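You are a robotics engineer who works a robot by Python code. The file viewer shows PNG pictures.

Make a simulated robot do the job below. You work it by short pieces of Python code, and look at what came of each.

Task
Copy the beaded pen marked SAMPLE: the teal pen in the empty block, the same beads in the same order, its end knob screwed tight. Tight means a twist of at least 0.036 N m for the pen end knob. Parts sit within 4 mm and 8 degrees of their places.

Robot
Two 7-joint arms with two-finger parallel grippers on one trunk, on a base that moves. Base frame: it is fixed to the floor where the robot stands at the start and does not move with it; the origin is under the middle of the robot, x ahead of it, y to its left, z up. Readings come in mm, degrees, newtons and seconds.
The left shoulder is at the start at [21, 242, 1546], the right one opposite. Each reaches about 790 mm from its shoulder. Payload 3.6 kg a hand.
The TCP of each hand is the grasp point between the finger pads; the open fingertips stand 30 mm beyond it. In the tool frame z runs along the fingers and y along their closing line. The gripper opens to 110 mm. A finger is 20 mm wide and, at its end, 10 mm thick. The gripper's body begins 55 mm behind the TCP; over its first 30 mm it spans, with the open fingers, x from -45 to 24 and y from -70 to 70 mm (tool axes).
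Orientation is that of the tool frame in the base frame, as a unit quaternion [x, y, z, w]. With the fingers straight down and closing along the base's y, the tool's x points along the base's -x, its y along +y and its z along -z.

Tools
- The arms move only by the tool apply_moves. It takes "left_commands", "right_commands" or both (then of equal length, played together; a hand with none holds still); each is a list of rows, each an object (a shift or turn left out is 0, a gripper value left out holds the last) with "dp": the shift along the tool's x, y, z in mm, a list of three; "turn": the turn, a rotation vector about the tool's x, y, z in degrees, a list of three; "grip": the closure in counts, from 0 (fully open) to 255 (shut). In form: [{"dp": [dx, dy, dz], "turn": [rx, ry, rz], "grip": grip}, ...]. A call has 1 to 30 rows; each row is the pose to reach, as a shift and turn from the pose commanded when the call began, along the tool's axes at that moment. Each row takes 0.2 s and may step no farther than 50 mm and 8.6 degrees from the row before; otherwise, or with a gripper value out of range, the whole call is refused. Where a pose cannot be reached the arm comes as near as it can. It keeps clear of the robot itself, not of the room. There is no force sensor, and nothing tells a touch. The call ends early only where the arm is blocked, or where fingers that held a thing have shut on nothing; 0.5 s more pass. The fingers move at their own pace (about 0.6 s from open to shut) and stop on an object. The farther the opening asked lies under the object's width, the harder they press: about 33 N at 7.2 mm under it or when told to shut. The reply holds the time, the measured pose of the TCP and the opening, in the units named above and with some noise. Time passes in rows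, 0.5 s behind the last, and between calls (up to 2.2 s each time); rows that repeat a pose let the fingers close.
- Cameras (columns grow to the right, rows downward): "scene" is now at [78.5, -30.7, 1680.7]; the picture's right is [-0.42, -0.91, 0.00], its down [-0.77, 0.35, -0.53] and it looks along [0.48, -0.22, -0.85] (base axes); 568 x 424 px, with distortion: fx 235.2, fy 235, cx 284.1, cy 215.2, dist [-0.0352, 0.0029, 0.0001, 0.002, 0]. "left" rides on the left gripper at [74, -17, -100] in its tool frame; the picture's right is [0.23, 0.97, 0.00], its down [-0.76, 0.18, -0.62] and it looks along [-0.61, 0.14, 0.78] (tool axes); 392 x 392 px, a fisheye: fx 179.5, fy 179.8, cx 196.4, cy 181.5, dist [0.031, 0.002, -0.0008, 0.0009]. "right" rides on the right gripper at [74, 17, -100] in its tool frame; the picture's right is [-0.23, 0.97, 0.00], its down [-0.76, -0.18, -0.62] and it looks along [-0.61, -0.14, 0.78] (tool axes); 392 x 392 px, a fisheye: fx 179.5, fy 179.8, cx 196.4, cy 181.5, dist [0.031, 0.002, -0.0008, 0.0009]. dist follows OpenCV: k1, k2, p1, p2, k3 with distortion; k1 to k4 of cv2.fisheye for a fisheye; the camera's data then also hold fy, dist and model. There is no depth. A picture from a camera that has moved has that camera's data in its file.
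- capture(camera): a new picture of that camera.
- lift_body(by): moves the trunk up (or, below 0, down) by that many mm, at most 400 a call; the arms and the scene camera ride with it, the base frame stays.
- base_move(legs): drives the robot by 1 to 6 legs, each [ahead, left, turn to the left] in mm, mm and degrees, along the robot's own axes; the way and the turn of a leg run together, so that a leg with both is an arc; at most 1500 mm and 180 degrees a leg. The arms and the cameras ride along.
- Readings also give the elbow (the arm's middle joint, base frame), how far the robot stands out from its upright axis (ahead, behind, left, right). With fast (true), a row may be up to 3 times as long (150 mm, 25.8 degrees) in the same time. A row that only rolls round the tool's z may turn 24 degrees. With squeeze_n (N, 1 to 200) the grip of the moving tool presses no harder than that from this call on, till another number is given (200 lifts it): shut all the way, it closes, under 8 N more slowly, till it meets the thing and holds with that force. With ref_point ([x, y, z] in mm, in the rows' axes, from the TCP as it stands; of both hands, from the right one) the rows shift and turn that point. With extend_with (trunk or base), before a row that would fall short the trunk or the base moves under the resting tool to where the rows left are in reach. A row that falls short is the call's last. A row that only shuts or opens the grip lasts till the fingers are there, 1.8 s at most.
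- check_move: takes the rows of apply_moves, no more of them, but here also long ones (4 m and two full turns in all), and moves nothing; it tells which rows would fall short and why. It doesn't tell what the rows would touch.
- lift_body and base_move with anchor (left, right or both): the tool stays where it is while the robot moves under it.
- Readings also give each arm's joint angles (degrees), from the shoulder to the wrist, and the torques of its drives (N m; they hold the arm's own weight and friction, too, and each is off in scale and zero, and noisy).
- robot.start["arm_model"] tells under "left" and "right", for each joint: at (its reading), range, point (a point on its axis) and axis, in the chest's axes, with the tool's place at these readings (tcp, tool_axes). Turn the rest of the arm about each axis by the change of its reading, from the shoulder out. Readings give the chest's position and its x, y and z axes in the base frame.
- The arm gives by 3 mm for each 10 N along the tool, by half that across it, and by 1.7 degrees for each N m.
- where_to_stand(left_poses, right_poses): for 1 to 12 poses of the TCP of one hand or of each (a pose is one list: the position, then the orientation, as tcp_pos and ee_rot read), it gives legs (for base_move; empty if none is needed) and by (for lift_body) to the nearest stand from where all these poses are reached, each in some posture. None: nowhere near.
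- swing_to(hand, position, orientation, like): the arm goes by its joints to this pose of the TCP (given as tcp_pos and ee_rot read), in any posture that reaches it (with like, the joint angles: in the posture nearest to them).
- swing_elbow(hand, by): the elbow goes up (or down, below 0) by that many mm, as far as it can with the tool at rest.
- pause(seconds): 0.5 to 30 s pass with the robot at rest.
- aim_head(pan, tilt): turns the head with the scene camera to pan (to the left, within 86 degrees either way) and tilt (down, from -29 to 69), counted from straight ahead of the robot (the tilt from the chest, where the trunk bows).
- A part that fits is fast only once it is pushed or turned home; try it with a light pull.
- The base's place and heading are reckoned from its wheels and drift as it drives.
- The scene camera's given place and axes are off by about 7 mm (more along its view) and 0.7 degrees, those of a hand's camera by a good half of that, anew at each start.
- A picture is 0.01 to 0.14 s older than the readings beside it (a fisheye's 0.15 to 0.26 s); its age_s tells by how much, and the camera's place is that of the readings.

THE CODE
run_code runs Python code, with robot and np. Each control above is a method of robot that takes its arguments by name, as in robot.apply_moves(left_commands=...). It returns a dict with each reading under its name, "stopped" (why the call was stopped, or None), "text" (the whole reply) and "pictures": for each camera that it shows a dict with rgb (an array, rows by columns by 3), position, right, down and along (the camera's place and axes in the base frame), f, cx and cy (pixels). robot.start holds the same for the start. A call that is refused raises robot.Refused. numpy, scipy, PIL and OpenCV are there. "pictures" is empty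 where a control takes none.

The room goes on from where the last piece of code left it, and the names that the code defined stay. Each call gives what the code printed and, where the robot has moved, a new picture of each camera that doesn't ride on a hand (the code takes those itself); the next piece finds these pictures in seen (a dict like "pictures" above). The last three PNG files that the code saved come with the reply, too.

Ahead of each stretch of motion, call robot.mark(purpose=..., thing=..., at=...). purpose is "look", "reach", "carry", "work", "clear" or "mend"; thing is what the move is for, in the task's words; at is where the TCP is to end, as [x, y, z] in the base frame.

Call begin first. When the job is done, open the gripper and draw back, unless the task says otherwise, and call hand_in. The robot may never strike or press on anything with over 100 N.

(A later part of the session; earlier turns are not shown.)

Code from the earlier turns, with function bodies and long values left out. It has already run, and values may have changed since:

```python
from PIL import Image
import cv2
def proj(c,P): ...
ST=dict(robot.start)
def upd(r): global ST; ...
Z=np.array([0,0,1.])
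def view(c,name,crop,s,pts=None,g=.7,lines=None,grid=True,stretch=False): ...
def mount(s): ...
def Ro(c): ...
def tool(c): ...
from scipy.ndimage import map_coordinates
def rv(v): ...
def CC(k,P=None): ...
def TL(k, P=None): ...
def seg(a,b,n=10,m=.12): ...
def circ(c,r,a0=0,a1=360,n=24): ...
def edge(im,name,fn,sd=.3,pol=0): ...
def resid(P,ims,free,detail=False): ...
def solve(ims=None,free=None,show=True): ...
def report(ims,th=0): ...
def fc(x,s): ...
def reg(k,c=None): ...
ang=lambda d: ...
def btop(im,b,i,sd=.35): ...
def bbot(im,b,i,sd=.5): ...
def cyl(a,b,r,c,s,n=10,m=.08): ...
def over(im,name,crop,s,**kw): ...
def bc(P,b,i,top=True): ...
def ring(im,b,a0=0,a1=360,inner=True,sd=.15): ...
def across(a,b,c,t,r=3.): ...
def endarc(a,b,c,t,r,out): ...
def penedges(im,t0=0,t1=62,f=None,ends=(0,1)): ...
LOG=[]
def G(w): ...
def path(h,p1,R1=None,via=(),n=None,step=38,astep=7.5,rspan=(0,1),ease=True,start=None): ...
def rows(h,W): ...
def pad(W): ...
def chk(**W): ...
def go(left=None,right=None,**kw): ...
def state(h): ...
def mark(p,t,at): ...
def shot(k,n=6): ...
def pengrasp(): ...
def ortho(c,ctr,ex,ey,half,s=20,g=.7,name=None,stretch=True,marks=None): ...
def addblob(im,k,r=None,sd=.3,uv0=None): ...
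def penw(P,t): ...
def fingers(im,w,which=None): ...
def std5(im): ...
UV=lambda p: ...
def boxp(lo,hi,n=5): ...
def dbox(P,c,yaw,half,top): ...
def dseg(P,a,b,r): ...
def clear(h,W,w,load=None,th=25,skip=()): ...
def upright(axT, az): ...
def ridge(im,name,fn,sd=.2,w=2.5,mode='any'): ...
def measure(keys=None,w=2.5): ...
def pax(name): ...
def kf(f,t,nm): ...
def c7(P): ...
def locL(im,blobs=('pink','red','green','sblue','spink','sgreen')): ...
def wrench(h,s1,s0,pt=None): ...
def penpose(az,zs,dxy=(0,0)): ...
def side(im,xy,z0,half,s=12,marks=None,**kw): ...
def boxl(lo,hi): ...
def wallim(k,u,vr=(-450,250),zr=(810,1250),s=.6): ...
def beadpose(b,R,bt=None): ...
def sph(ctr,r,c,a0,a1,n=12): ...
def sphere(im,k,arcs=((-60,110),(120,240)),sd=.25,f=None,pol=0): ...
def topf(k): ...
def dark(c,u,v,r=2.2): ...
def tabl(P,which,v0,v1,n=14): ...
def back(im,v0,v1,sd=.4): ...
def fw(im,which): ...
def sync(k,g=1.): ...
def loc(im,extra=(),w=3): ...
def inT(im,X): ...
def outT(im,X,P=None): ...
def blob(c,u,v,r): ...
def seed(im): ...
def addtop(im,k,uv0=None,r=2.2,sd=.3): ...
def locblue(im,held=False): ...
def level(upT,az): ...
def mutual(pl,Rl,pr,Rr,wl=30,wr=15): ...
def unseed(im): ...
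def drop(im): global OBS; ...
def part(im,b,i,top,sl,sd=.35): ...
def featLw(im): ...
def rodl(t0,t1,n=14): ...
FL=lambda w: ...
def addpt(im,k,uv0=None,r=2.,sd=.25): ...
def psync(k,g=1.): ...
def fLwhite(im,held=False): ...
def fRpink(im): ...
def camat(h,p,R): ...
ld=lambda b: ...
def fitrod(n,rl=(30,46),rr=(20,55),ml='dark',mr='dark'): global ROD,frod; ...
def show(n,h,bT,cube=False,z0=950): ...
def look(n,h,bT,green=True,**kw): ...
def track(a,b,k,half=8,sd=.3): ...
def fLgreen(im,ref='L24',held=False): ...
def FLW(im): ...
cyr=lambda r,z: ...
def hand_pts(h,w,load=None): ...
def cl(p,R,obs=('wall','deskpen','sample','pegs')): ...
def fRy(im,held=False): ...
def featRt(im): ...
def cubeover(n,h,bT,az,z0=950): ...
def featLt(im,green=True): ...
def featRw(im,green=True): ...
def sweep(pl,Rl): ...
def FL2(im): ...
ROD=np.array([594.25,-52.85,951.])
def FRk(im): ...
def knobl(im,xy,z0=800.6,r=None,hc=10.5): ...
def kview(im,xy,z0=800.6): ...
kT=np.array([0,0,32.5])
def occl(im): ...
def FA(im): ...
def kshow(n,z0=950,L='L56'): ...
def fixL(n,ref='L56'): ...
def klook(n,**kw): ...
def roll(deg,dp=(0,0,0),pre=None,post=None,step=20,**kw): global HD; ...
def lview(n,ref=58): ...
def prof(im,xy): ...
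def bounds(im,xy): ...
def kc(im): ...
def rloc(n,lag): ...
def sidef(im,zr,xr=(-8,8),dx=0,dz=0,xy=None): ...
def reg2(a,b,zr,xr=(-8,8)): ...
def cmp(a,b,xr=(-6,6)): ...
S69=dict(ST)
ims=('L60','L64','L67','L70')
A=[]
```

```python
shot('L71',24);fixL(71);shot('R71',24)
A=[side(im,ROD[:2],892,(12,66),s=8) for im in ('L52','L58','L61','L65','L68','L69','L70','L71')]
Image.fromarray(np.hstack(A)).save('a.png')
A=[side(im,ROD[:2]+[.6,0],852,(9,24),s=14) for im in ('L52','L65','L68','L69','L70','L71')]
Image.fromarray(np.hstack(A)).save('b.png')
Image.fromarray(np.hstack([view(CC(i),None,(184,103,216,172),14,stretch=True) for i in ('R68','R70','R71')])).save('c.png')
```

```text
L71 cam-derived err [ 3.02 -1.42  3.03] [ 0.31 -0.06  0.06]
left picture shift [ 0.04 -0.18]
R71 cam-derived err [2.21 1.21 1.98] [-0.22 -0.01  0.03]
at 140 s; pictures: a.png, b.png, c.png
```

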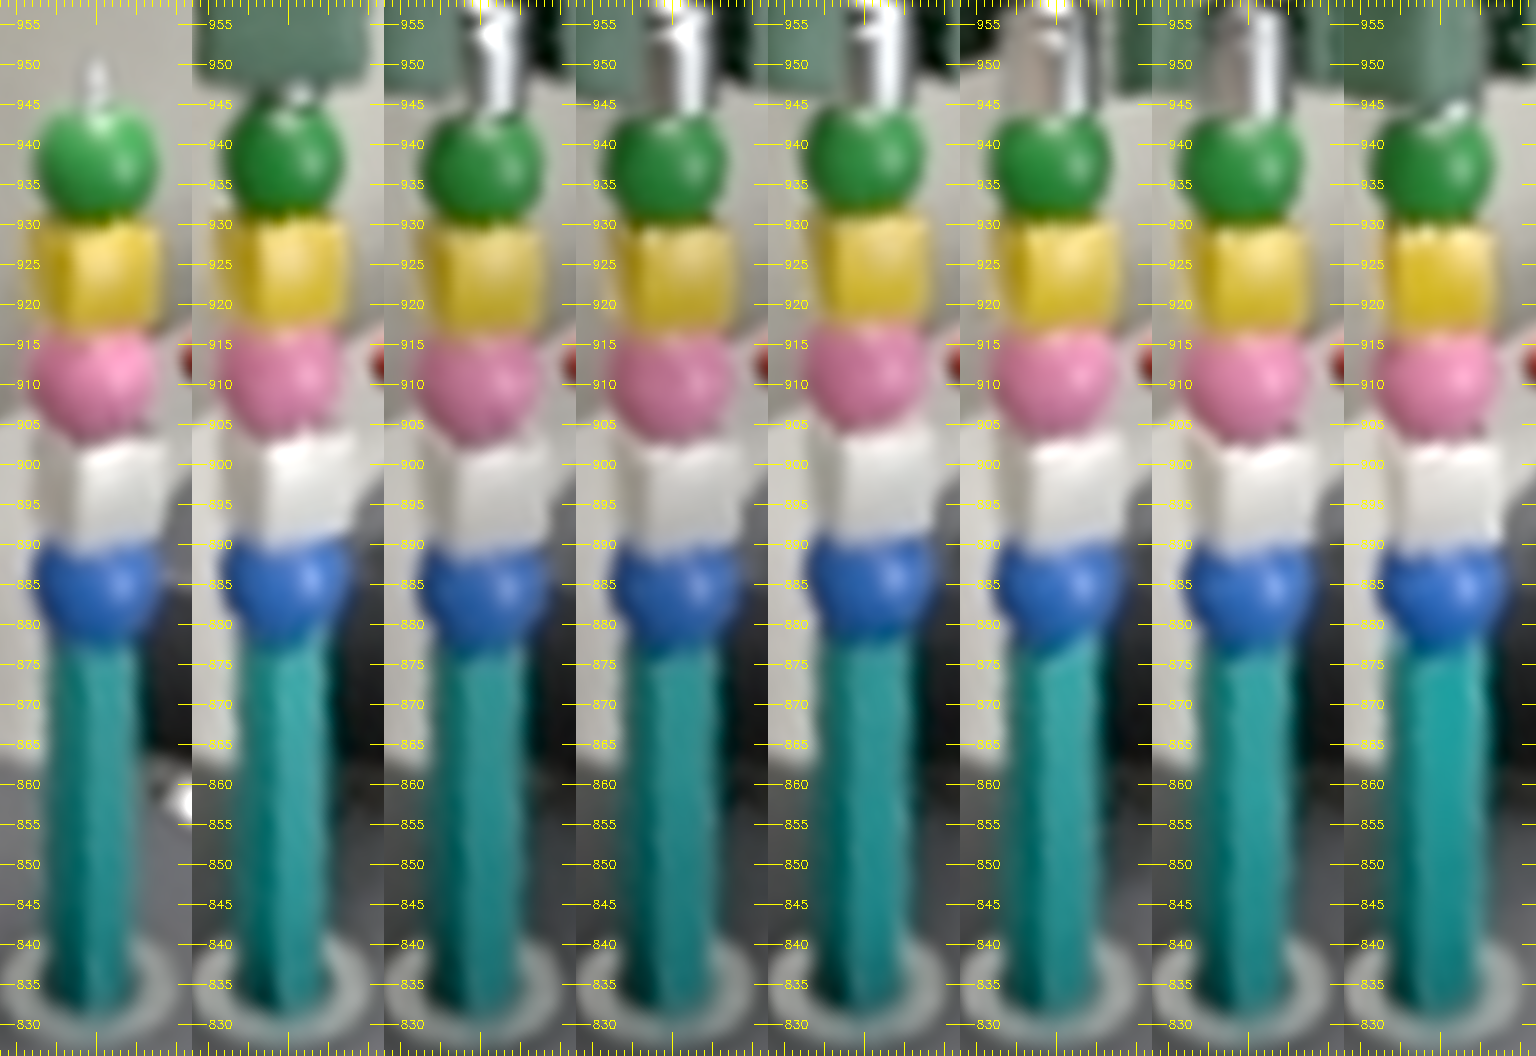

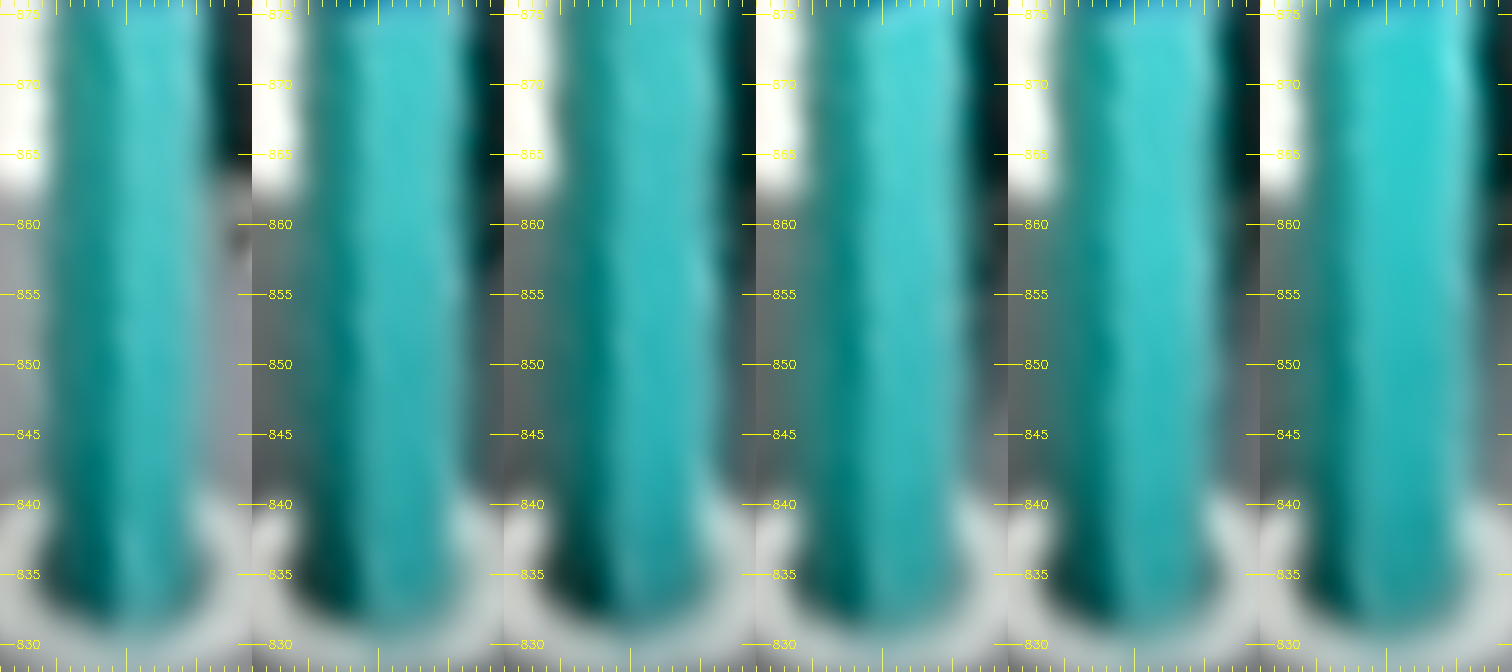

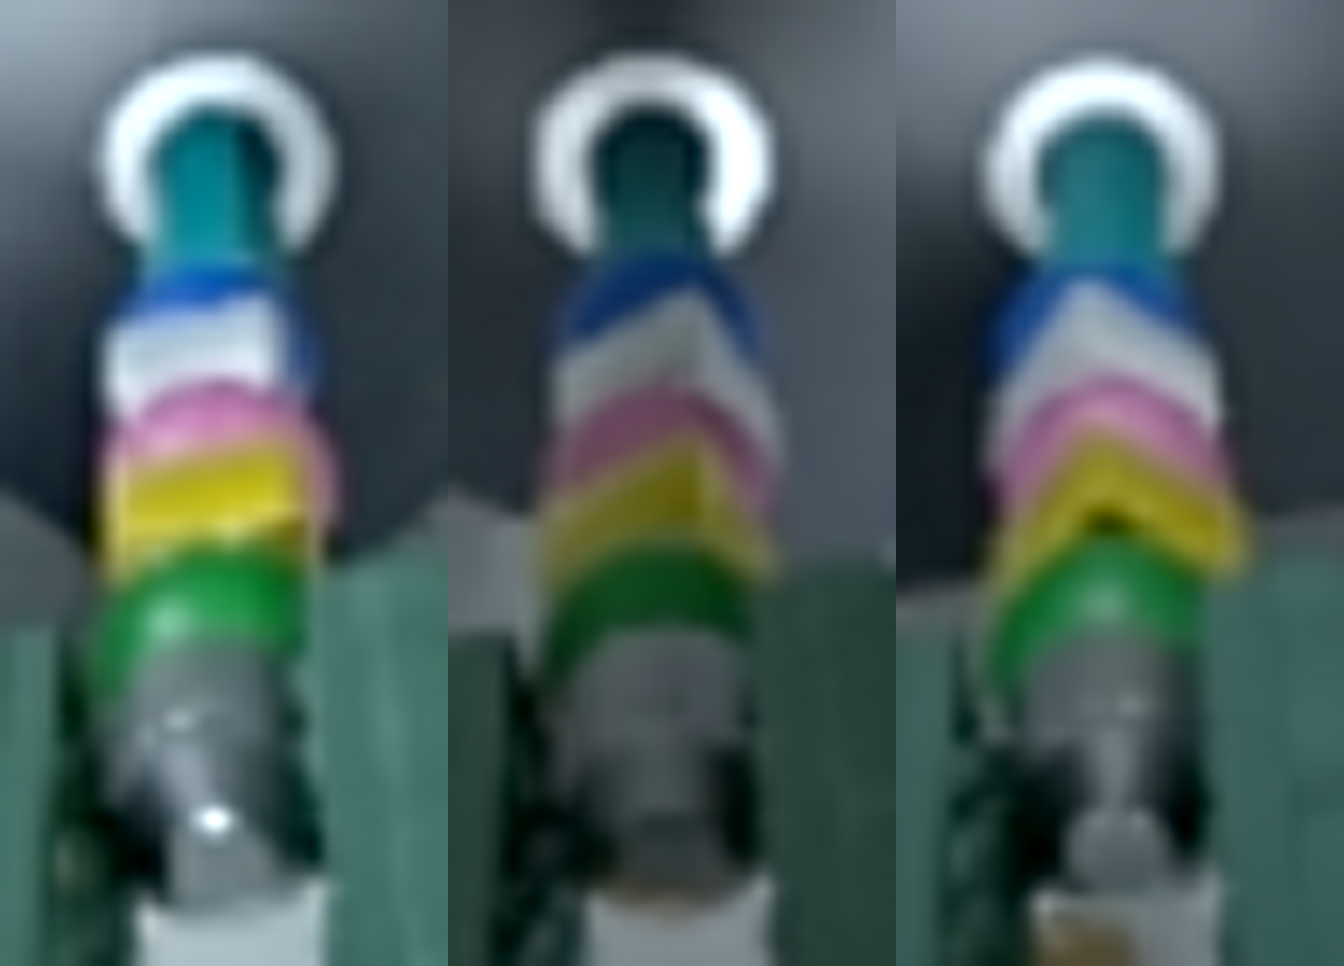

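```python
roll(30,(0,0,0),step=10)
print(wrench('right',ST,S69,kT))
lview(72);print(bounds('L72',ROD[:2]))
A=[side(im,ROD[:2],895,(12,68),s=8) for im in ('L52','L69','L70','L71','L72')]
Image.fromarray(np.hstack(A)).save('b.png')
```

```text
3 every row is in reach
t 140.5 right cmd [593.   -52.45 977.8 ] err [2.8  0.65 0.8 ] [ 0.16 -0.2  -0.05] w 12.7 
  q [57.4, -17.1, -67.3, 68.2, 89.9, -129.1, 162.6] tq [10.79, -5.58, 3.68, 5.15, 0.02, 0.0, -0.06] elbow [446.8, -300.8, 1123.7] chest [210.9, -140.6, 1289.5]
heading -52.0 stopped None
(array([0.78, 0.97, 2.16]), array([-0.24,  0.63,  0.36,  0.75, -0.  ,  0.02,  0.03]))
L72 cam-derived err [ 3.11 -1.33  2.84] [ 0.29 -0.04  0.06]
left picture shift [-0.   -0.13]
R72 cam-derived err [ 0.47 -0.03  0.15] [ 0.11 -0.14 -0.08]
[831.59 877.22 888.97 903.59 917.07 930.79 942.18]
at 140 s; pictures: scene, a.png, b.png
```

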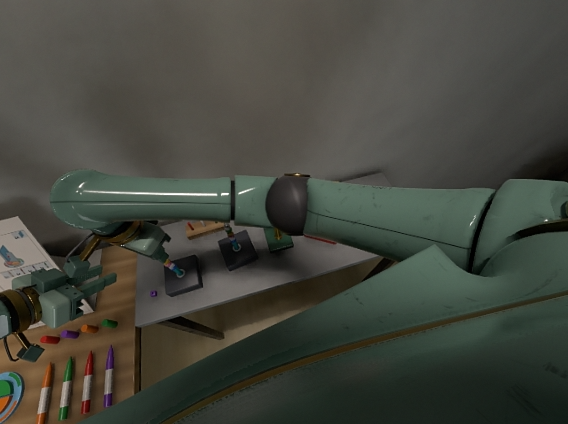

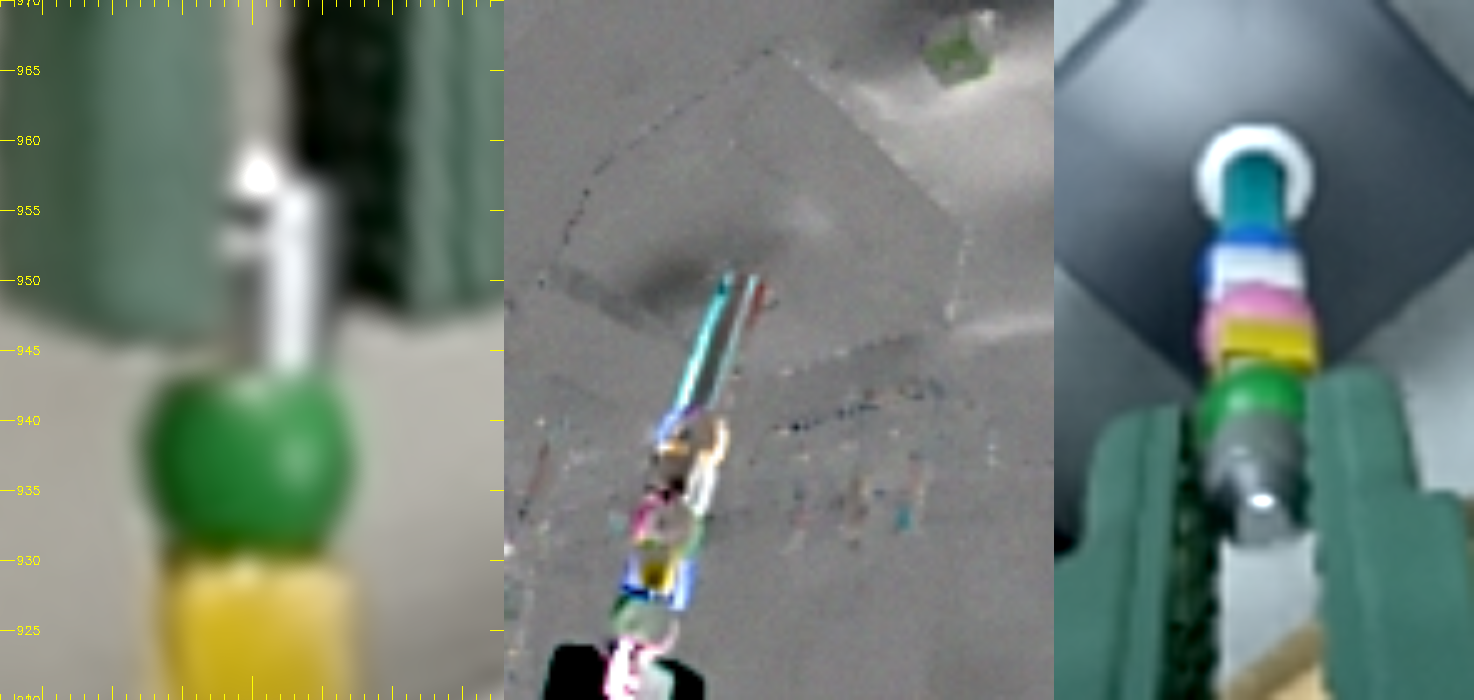

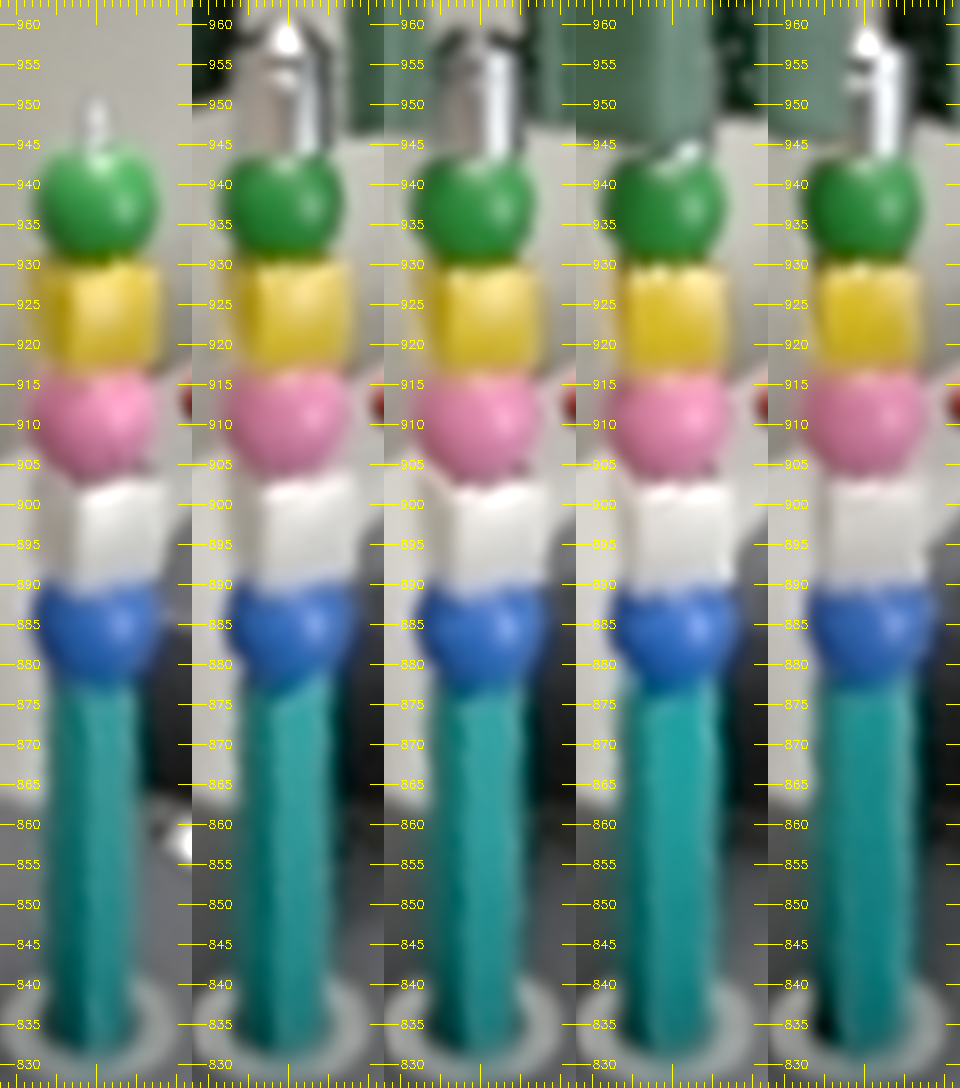

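```python
TQ=[]
for i in range(4):
    upd(robot.pause(seconds=.5));TQ.append(ST['right_joint torques'][6]);print(ST['t'],ST['right_joint torques'],ST['right_joint angles'],ST['right_grip_width'],wrench('right',ST,S69,kT)[0])
print(np.mean(TQ))
lview(73)
A=[side(im,ROD[:2],895,(12,68),s=8) for im in ('L52','L69','L70','L71','L72','L73')]
Image.fromarray(np.hstack(A)).save('a.png')
Image.fromarray(np.hstack([view(CC(i),None,(184,103,216,172),11,stretch=True) for i in ('R62','R68','R72','R73')])).save('b.png')
```

```text
141.0 [10.97, -5.63, 3.67, 4.77, 0.06, -0.04, -0.07] [57.4, -17.1, -67.3, 68.2, 89.9, -129.1, 162.5] 12.6 [1.1  1.32 1.89]
141.5 [11.21, -6.12, 3.69, 4.72, 0.02, -0.05, -0.03] [57.4, -17.1, -67.3, 68.2, 89.9, -129.1, 162.5] 12.6 [0.88 1.2  1.28]
142.0 [11.05, -6.18, 3.64, 4.77, -0.02, 0.01, -0.07] [57.4, -17.1, -67.3, 68.2, 89.9, -129.1, 162.4] 12.6 [0.45 0.69 1.87]
142.5 [11.03, -6.05, 3.6, 4.86, 0.03, 0.02, -0.05] [57.4, -17.1, -67.3, 68.2, 89.9, -129.1, 162.4] 12.6 [0.73 0.78 1.83]
-0.05500000000000001
L73 cam-derived err [ 3.11 -1.33  2.83] [ 0.3  -0.04  0.06]
left picture shift [ 0.04 -0.05]
R73 cam-derived err [-0.13  1.65  1.36] [ 0.04 -0.2   0.08]
at 142 s; pictures: scene, a.png, b.png
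```

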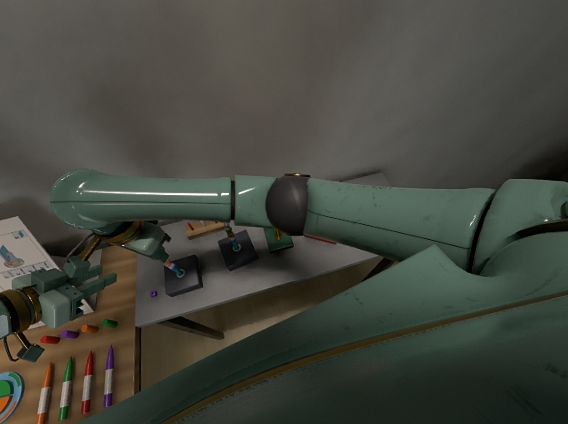

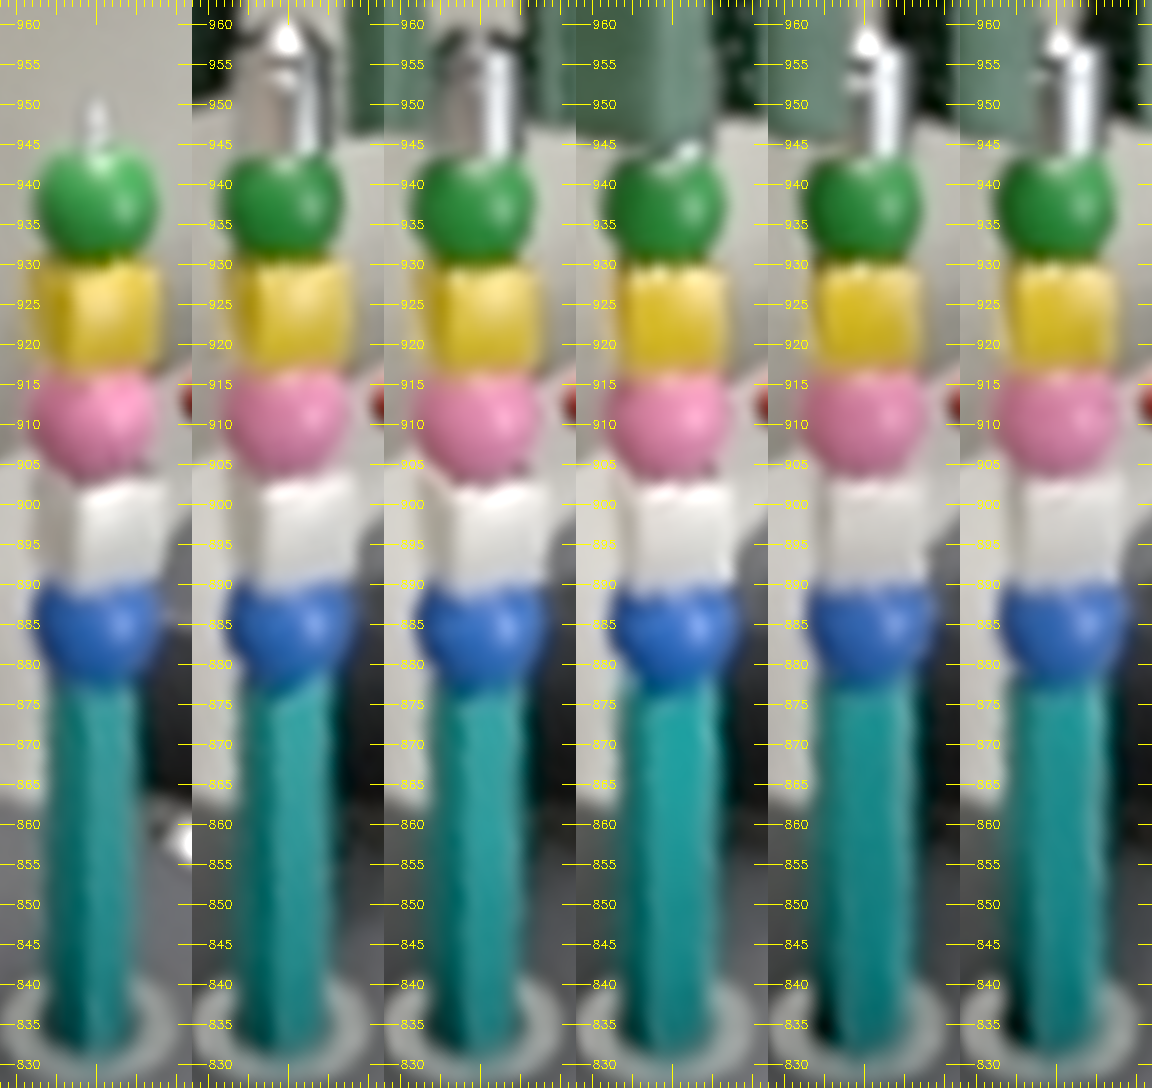

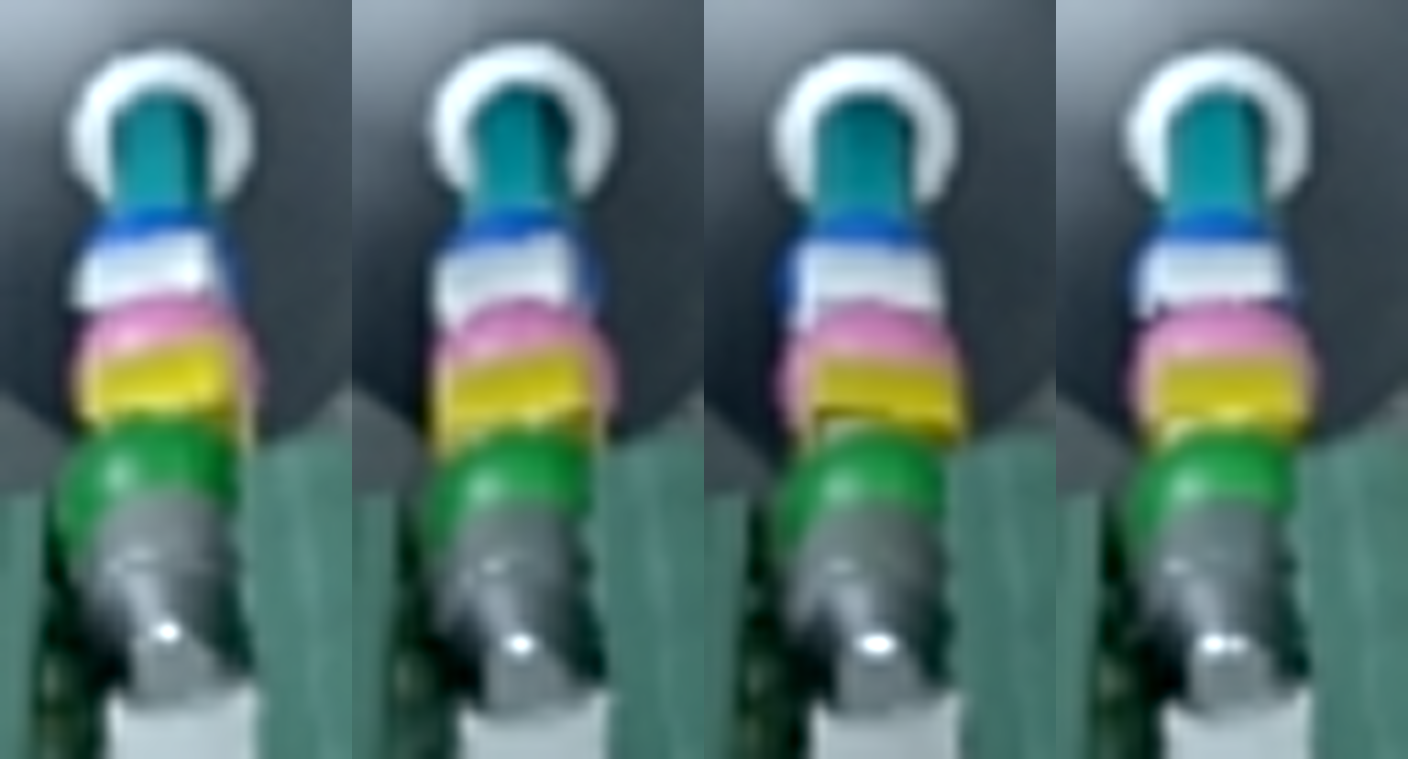

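```python
roll(-132,(0,0,-.3),pre=[((0,0,0),G(24))],step=22.5)
S74=dict(ST)
lview(74);print(bounds('L74',ROD[:2]));cmp('L69','L74')
rloc(74,-2.5)
A=[side(im,ROD[:2],895,(12,68),s=8) for im in ('L52','L69','L72','L73','L74')]
Image.fromarray(np.hstack(A)).save('b.png')
```

```text
7 every row is in reach
t 144.4 right cmd [593.   -52.45 977.5 ] err [3.   1.05 0.8 ] [0.   0.   0.18] w 24.2 
  q [57.9, -17.2, -67.9, 67.6, 90.2, -128.2, 30.1] tq [11.93, -6.97, 4.04, 4.88, -0.08, 0.08, -0.02] elbow [448.7, -302.1, 1127.0] chest [211.6, -141.1, 1291.2]
heading 80.0 stopped None
L74 cam-derived err [ 3.11 -1.43  2.92] [ 0.3  -0.04  0.06]
left picture shift [ 0.1  -0.09]
R74 cam-derived err [0.53 2.18 1.59] [-0.03 -0.05  0.07]
[831.53 876.82 888.58 903.04 916.38 930.63 942.21]
L69 L74 knob top [ 0.96 -0.52  0.9 ] yellow/pink [ 0.66 -0.43  0.99] blue [ 0.58 -0.45  0.99] green/yellow [ 0.63 -0.63  0.98] knob/green [ 0.84 -0.57  0.97]
cost 16.4
nR74 [-0.76 -1.26 -2.28  0.02  0.14 -1.24] +- [0.73 0.61 0.48 0.13 0.17 0.08]
R74 vis-cmd [ 1.02  0.32 -0.75] [-0.02  0.09 -3.68]
TCP - rod [-0.23  0.72 25.75]
at 144 s; pictures: scene, a.png, b.png
```

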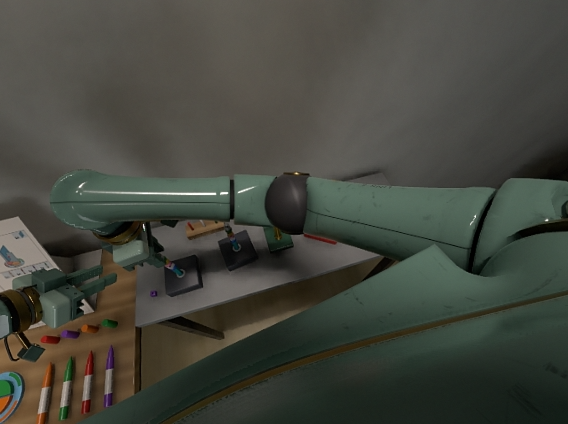

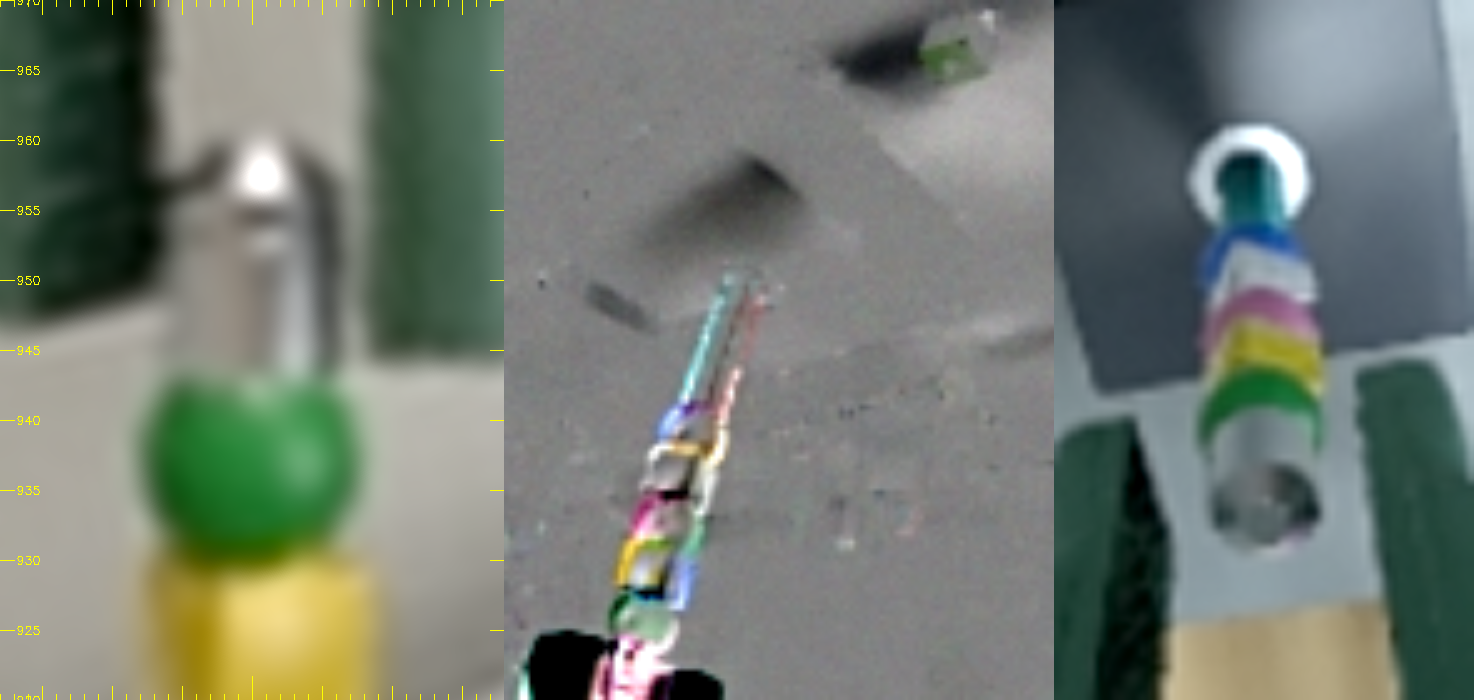

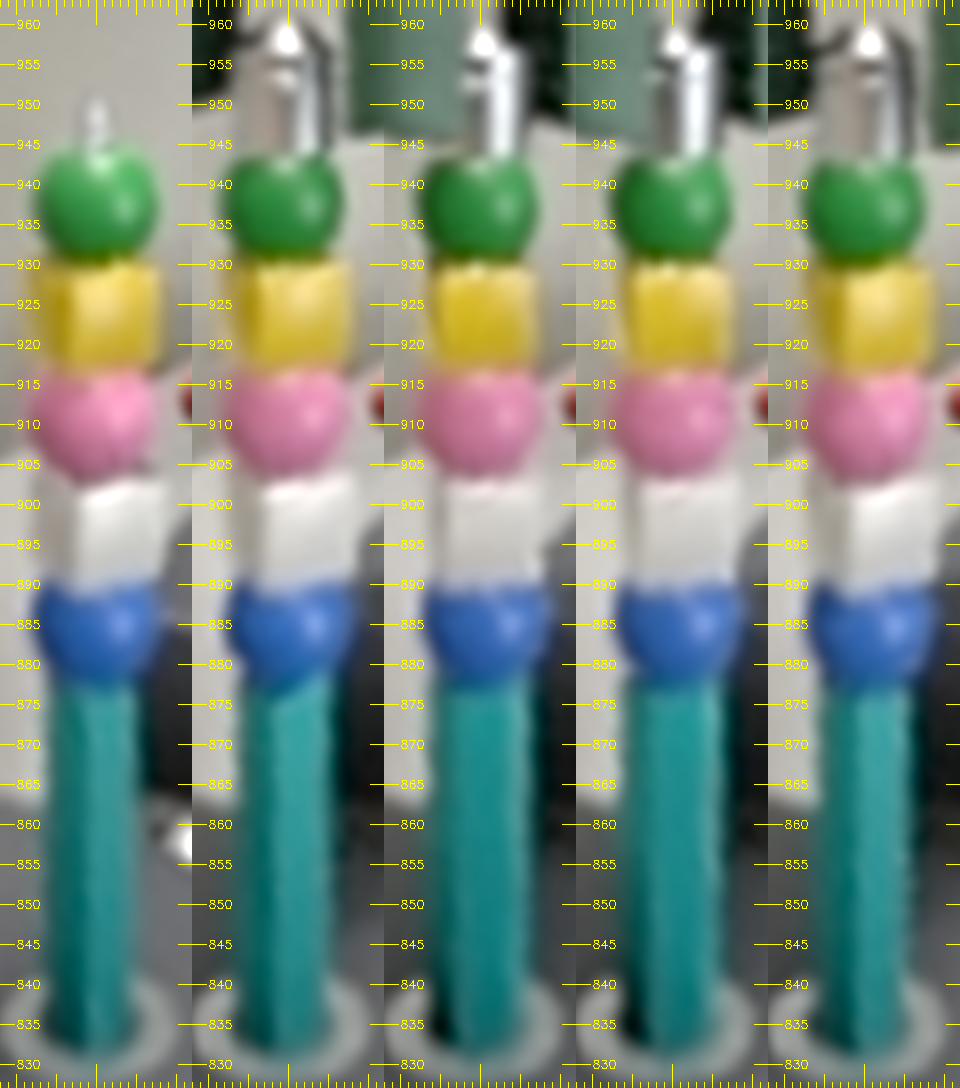

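```python
roll(54,(0,0,-.3),pre=[((0,0,0),255)],step=11,squeeze_n=20)
print(wrench('right',ST,S74,kT))
lview(75);print(bounds('L75',ROD[:2]))
A=[side(im,ROD[:2],895,(12,68),s=8) for im in ('L69','L72','L73','L74','L75')]
Image.fromarray(np.hstack(A)).save('b.png')
```

```text
6 every row is in reach
t 146.5 right cmd [593.   -52.45 977.2 ] err [2.   1.15 0.1 ] [-0.33 -0.08 -0.35] w 12.6 
  q [57.5, -17.7, -67.4, 67.1, 89.7, -129.0, 84.4] tq [10.33, -7.6, 3.4, 5.39, 0.29, 0.25, -0.02] elbow [451.4, -297.6, 1127.6] chest [211.7, -141.3, 1290.8]
heading 26.0 stopped None
(array([ 1.86, -0.38,  1.4 ]), array([-0.46, -0.31, -0.17,  0.57, -0.03, -0.02,  0.  ]))
L75 cam-derived err [ 3.2  -1.63  2.9 ] [ 0.31 -0.03  0.05]
left picture shift [ 0.1  -0.04]
R75 cam-derived err [1.46 2.43 0.64] [-0.29 -0.02 -0.16]
[831.7  877.22 888.86 903.47 916.94 930.64 941.58]
at 146 s; pictures: scene, a.png, b.png
```

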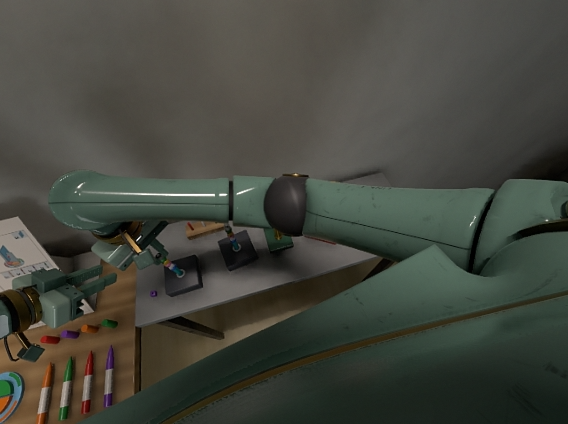

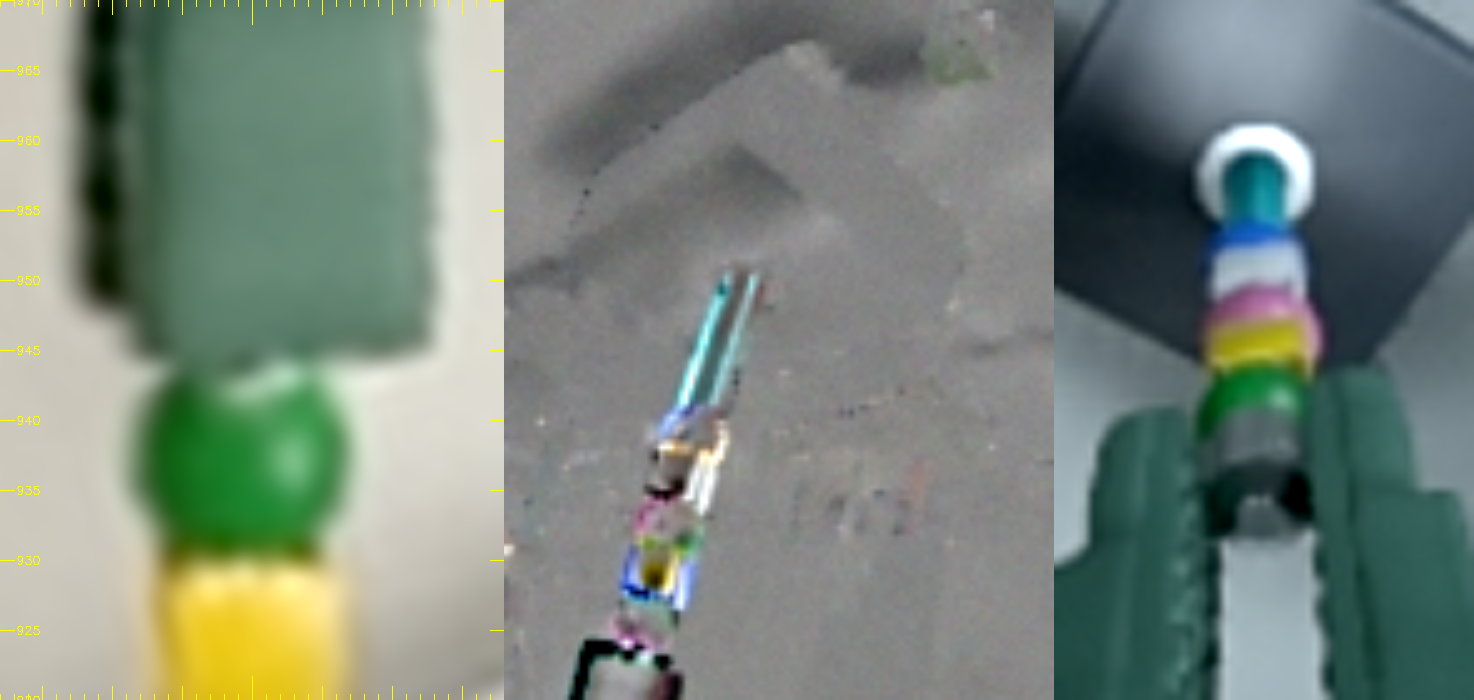

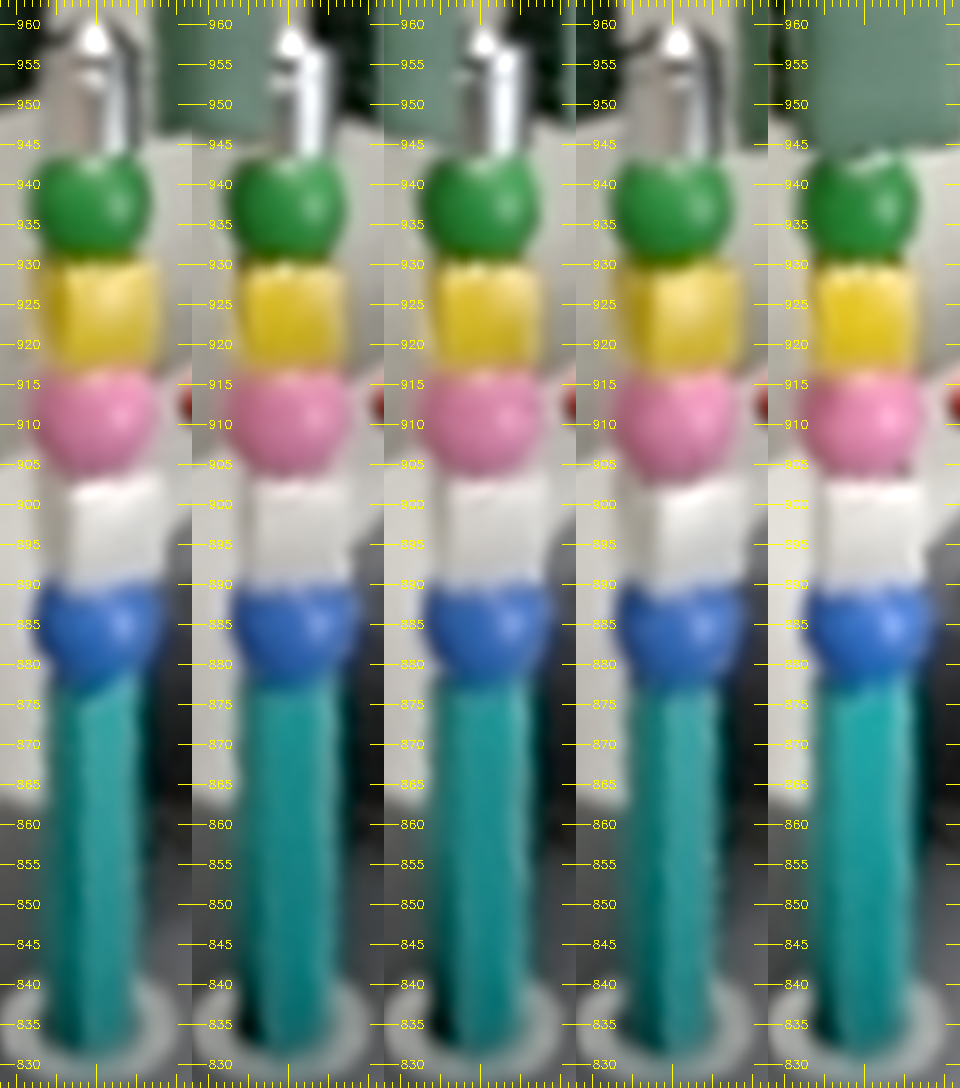

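```python
TQ2=[]
for i in range(3):
    upd(robot.pause(seconds=.5));TQ2.append(ST['right_joint torques'][6]);print(ST['t'],ST['right_joint torques'],ST['right_joint angles'],ST['right_grip_width'],wrench('right',ST,S74,kT)[0])
print(np.mean(TQ2))
lview(76)
A=[side(im,ROD[:2],905,(11,32),s=9) for im in ('L69','L70','L71','L72','L73','L74','L75','L76')]
Image.fromarray(np.hstack(A)).save('a.png')
Image.fromarray(np.hstack([view(CC(i),None,(184,103,216,172),11,stretch=True) for i in ('R72','R73','R75','R76')])).save('b.png')
t7=np.array([[s_['t'],s_['right_joint angles'][6],s_['right_joint torques'][6]] for s_,c_ in LOG])
still=np.r_[False,np.abs(np.diff(t7[:,1]))<.15];print('still',t7[still,2].mean(),t7[still,2].std(),still.sum());m=(t7[:,0]<138)&~still;print('moved',t7[m,2].mean(),t7[m,2].std(),m.sum());print(t7[-16:])
```

```text
147.0 [10.57, -7.69, 3.57, 5.3, 0.39, 0.36, -0.06] [57.5, -17.7, -67.4, 67.1, 89.7, -129.0, 84.3] 12.1 [ 2.07 -0.83  1.15]
147.5 [10.62, -7.31, 3.61, 5.1, 0.38, 0.38, -0.09] [57.5, -17.7, -67.4, 67.1, 89.7, -129.0, 84.3] 12.1 [ 1.91 -0.91  1.66]
148.0 [10.6, -6.66, 3.68, 5.48, 0.39, 0.32, -0.06] [57.5, -17.7, -67.4, 67.1, 89.7, -129.0, 84.2] 12.1 [ 2.2  -0.36  1.5 ]
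-0.06999999999999999
L76 cam-derived err [ 3.11 -1.53  2.91] [ 0.31 -0.03  0.06]
left picture shift [ 0.12 -0.04]
R76 cam-derived err [1.26 2.09 0.55] [-0.29 -0.1   0.03]
still -0.087 0.02019075696121041 30
moved -0.08609756097560975 0.03675084527187778 41
[[ 106.7   -85.2    -0.12]
 [ 107.9   -85.6    -0.11]
 [ 109.6    14.2    -0.12]
 [ 111.6   162.7    -0.02]
 [ 116.1  -150.2    -0.09]
 [ 119.2     6.7    -0.08]
 [ 121.3   162.1    -0.02]
 [ 125.1  -149.8    -0.05]
 [ 128.8     6.6    -0.08]
 [ 131.    162.7    -0.12]
 [ 134.7  -149.8    -0.09]
 [ 137.9     6.7    -0.03]
 [ 139.5   132.2    -0.01]
 [ 140.5   162.6    -0.06]
 [ 144.4    30.1    -0.02]
 [ 146.5    84.4    -0.02]]
at 148 s; pictures: scene, a.png, b.png
```

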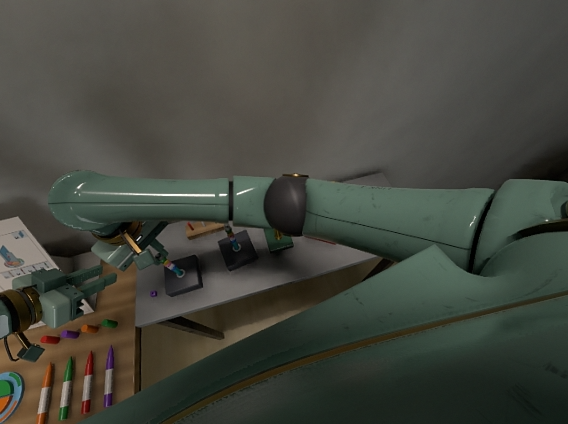

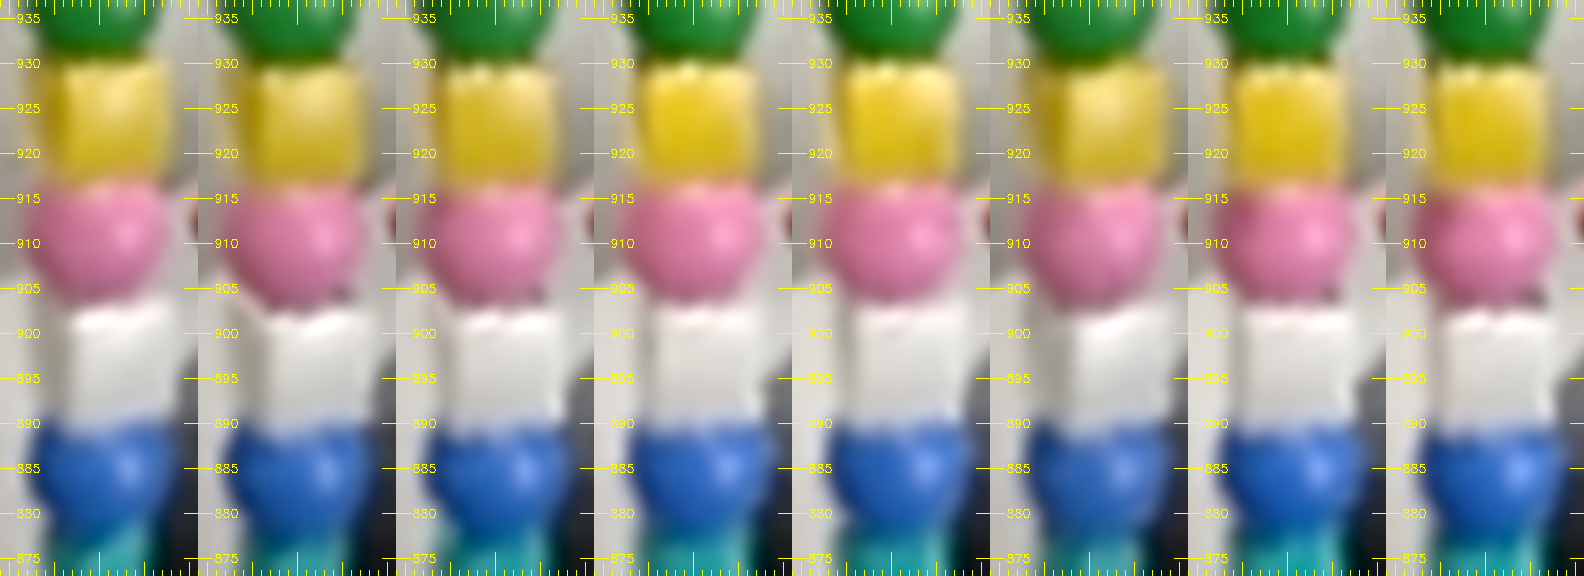

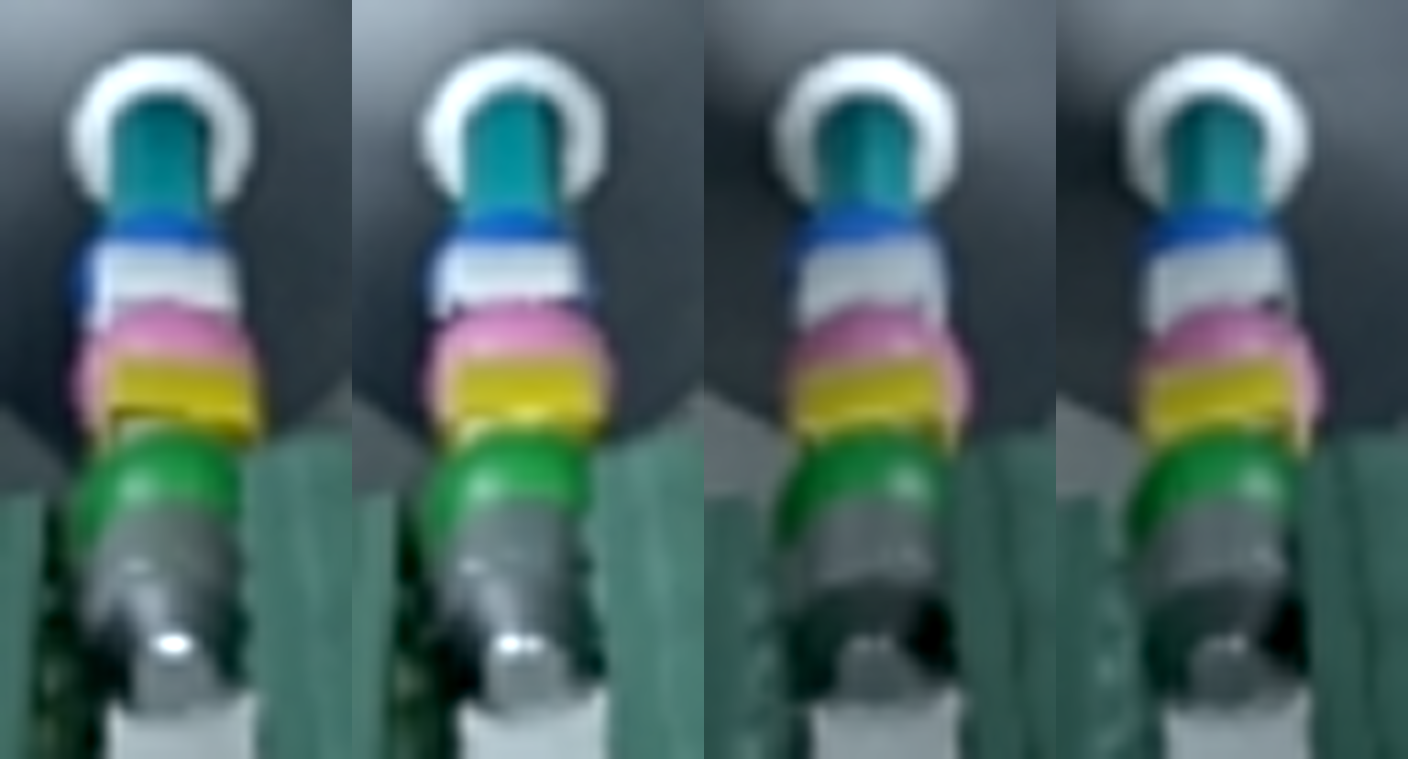

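```python
roll(16,(0,0,0),step=8)
TQ3=[ST['right_joint torques'][6]]
lview(77)
for i in range(3):
    upd(robot.pause(seconds=.5));TQ3.append(ST['right_joint torques'][6]);print(ST['t'],ST['right_joint torques'],ST['right_joint angles'],ST['right_grip_width'],wrench('right',ST,S74,kT)[0])
print(TQ3,np.mean(TQ3)+.087)
lview(78)
Image.fromarray(np.hstack([side(im,ROD[:2],895,(11,62),s=8) for im in ('L74','L75','L76','L77','L78')])).save('c.png')
Image.fromarray(np.hstack([view(CC(i),None,(184,103,216,172),11,stretch=True) for i in ('R75','R76','R77','R78')])).save('b.png')
```

```text
2 every row is in reach
t 149.1 right cmd [593.   -52.45 977.2 ] err [2.3  0.95 0.1 ] [ 0.01 -0.11 -0.02] w 12.0 
  q [57.5, -17.4, -67.4, 67.5, 89.6, -128.6, 100.0] tq [11.95, -7.23, 4.23, 5.74, 0.09, 0.25, -0.06] elbow [448.5, -299.7, 1122.7] chest [211.7, -141.1, 1290.8]
heading 10.0 stopped None
L77 cam-derived err [ 3.11 -1.43  2.92] [ 0.3  -0.04  0.06]
left picture shift [-0.01 -0.12]
R77 cam-derived err [1.13 1.99 0.76] [-0.03 -0.19  0.06]
149.6 [11.94, -6.96, 4.23, 5.89, 0.1, 0.21, -0.06] [57.5, -17.4, -67.4, 67.5, 89.6, -128.6, 100.0] 12.0 [ 0.76 -0.32 -1.  ]
150.2 [11.85, -7.23, 4.16, 5.8, 0.08, 0.19, -0.04] [57.5, -17.4, -67.4, 67.6, 89.6, -128.6, 100.0] 12.0 [ 0.71 -0.31 -0.99]
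150.7 [11.87, -7.36, 4.04, 5.59, 0.09, 0.18, -0.02] [57.5, -17.4, -67.4, 67.6, 89.6, -128.6, 100.0] 12.0 [ 0.79 -0.25 -0.92]
[-0.06, -0.06, -0.04, -0.02] 0.041999999999999996
L78 cam-derived err [ 3.2  -1.53  2.81] [ 0.3  -0.03  0.05]
left picture shift [ 0.04 -0.07]
R78 cam-derived err [1.27 1.91 0.89] [-0.01 -0.22  0.12]
at 151 s; pictures: scene, a.png, c.png, b.png
```

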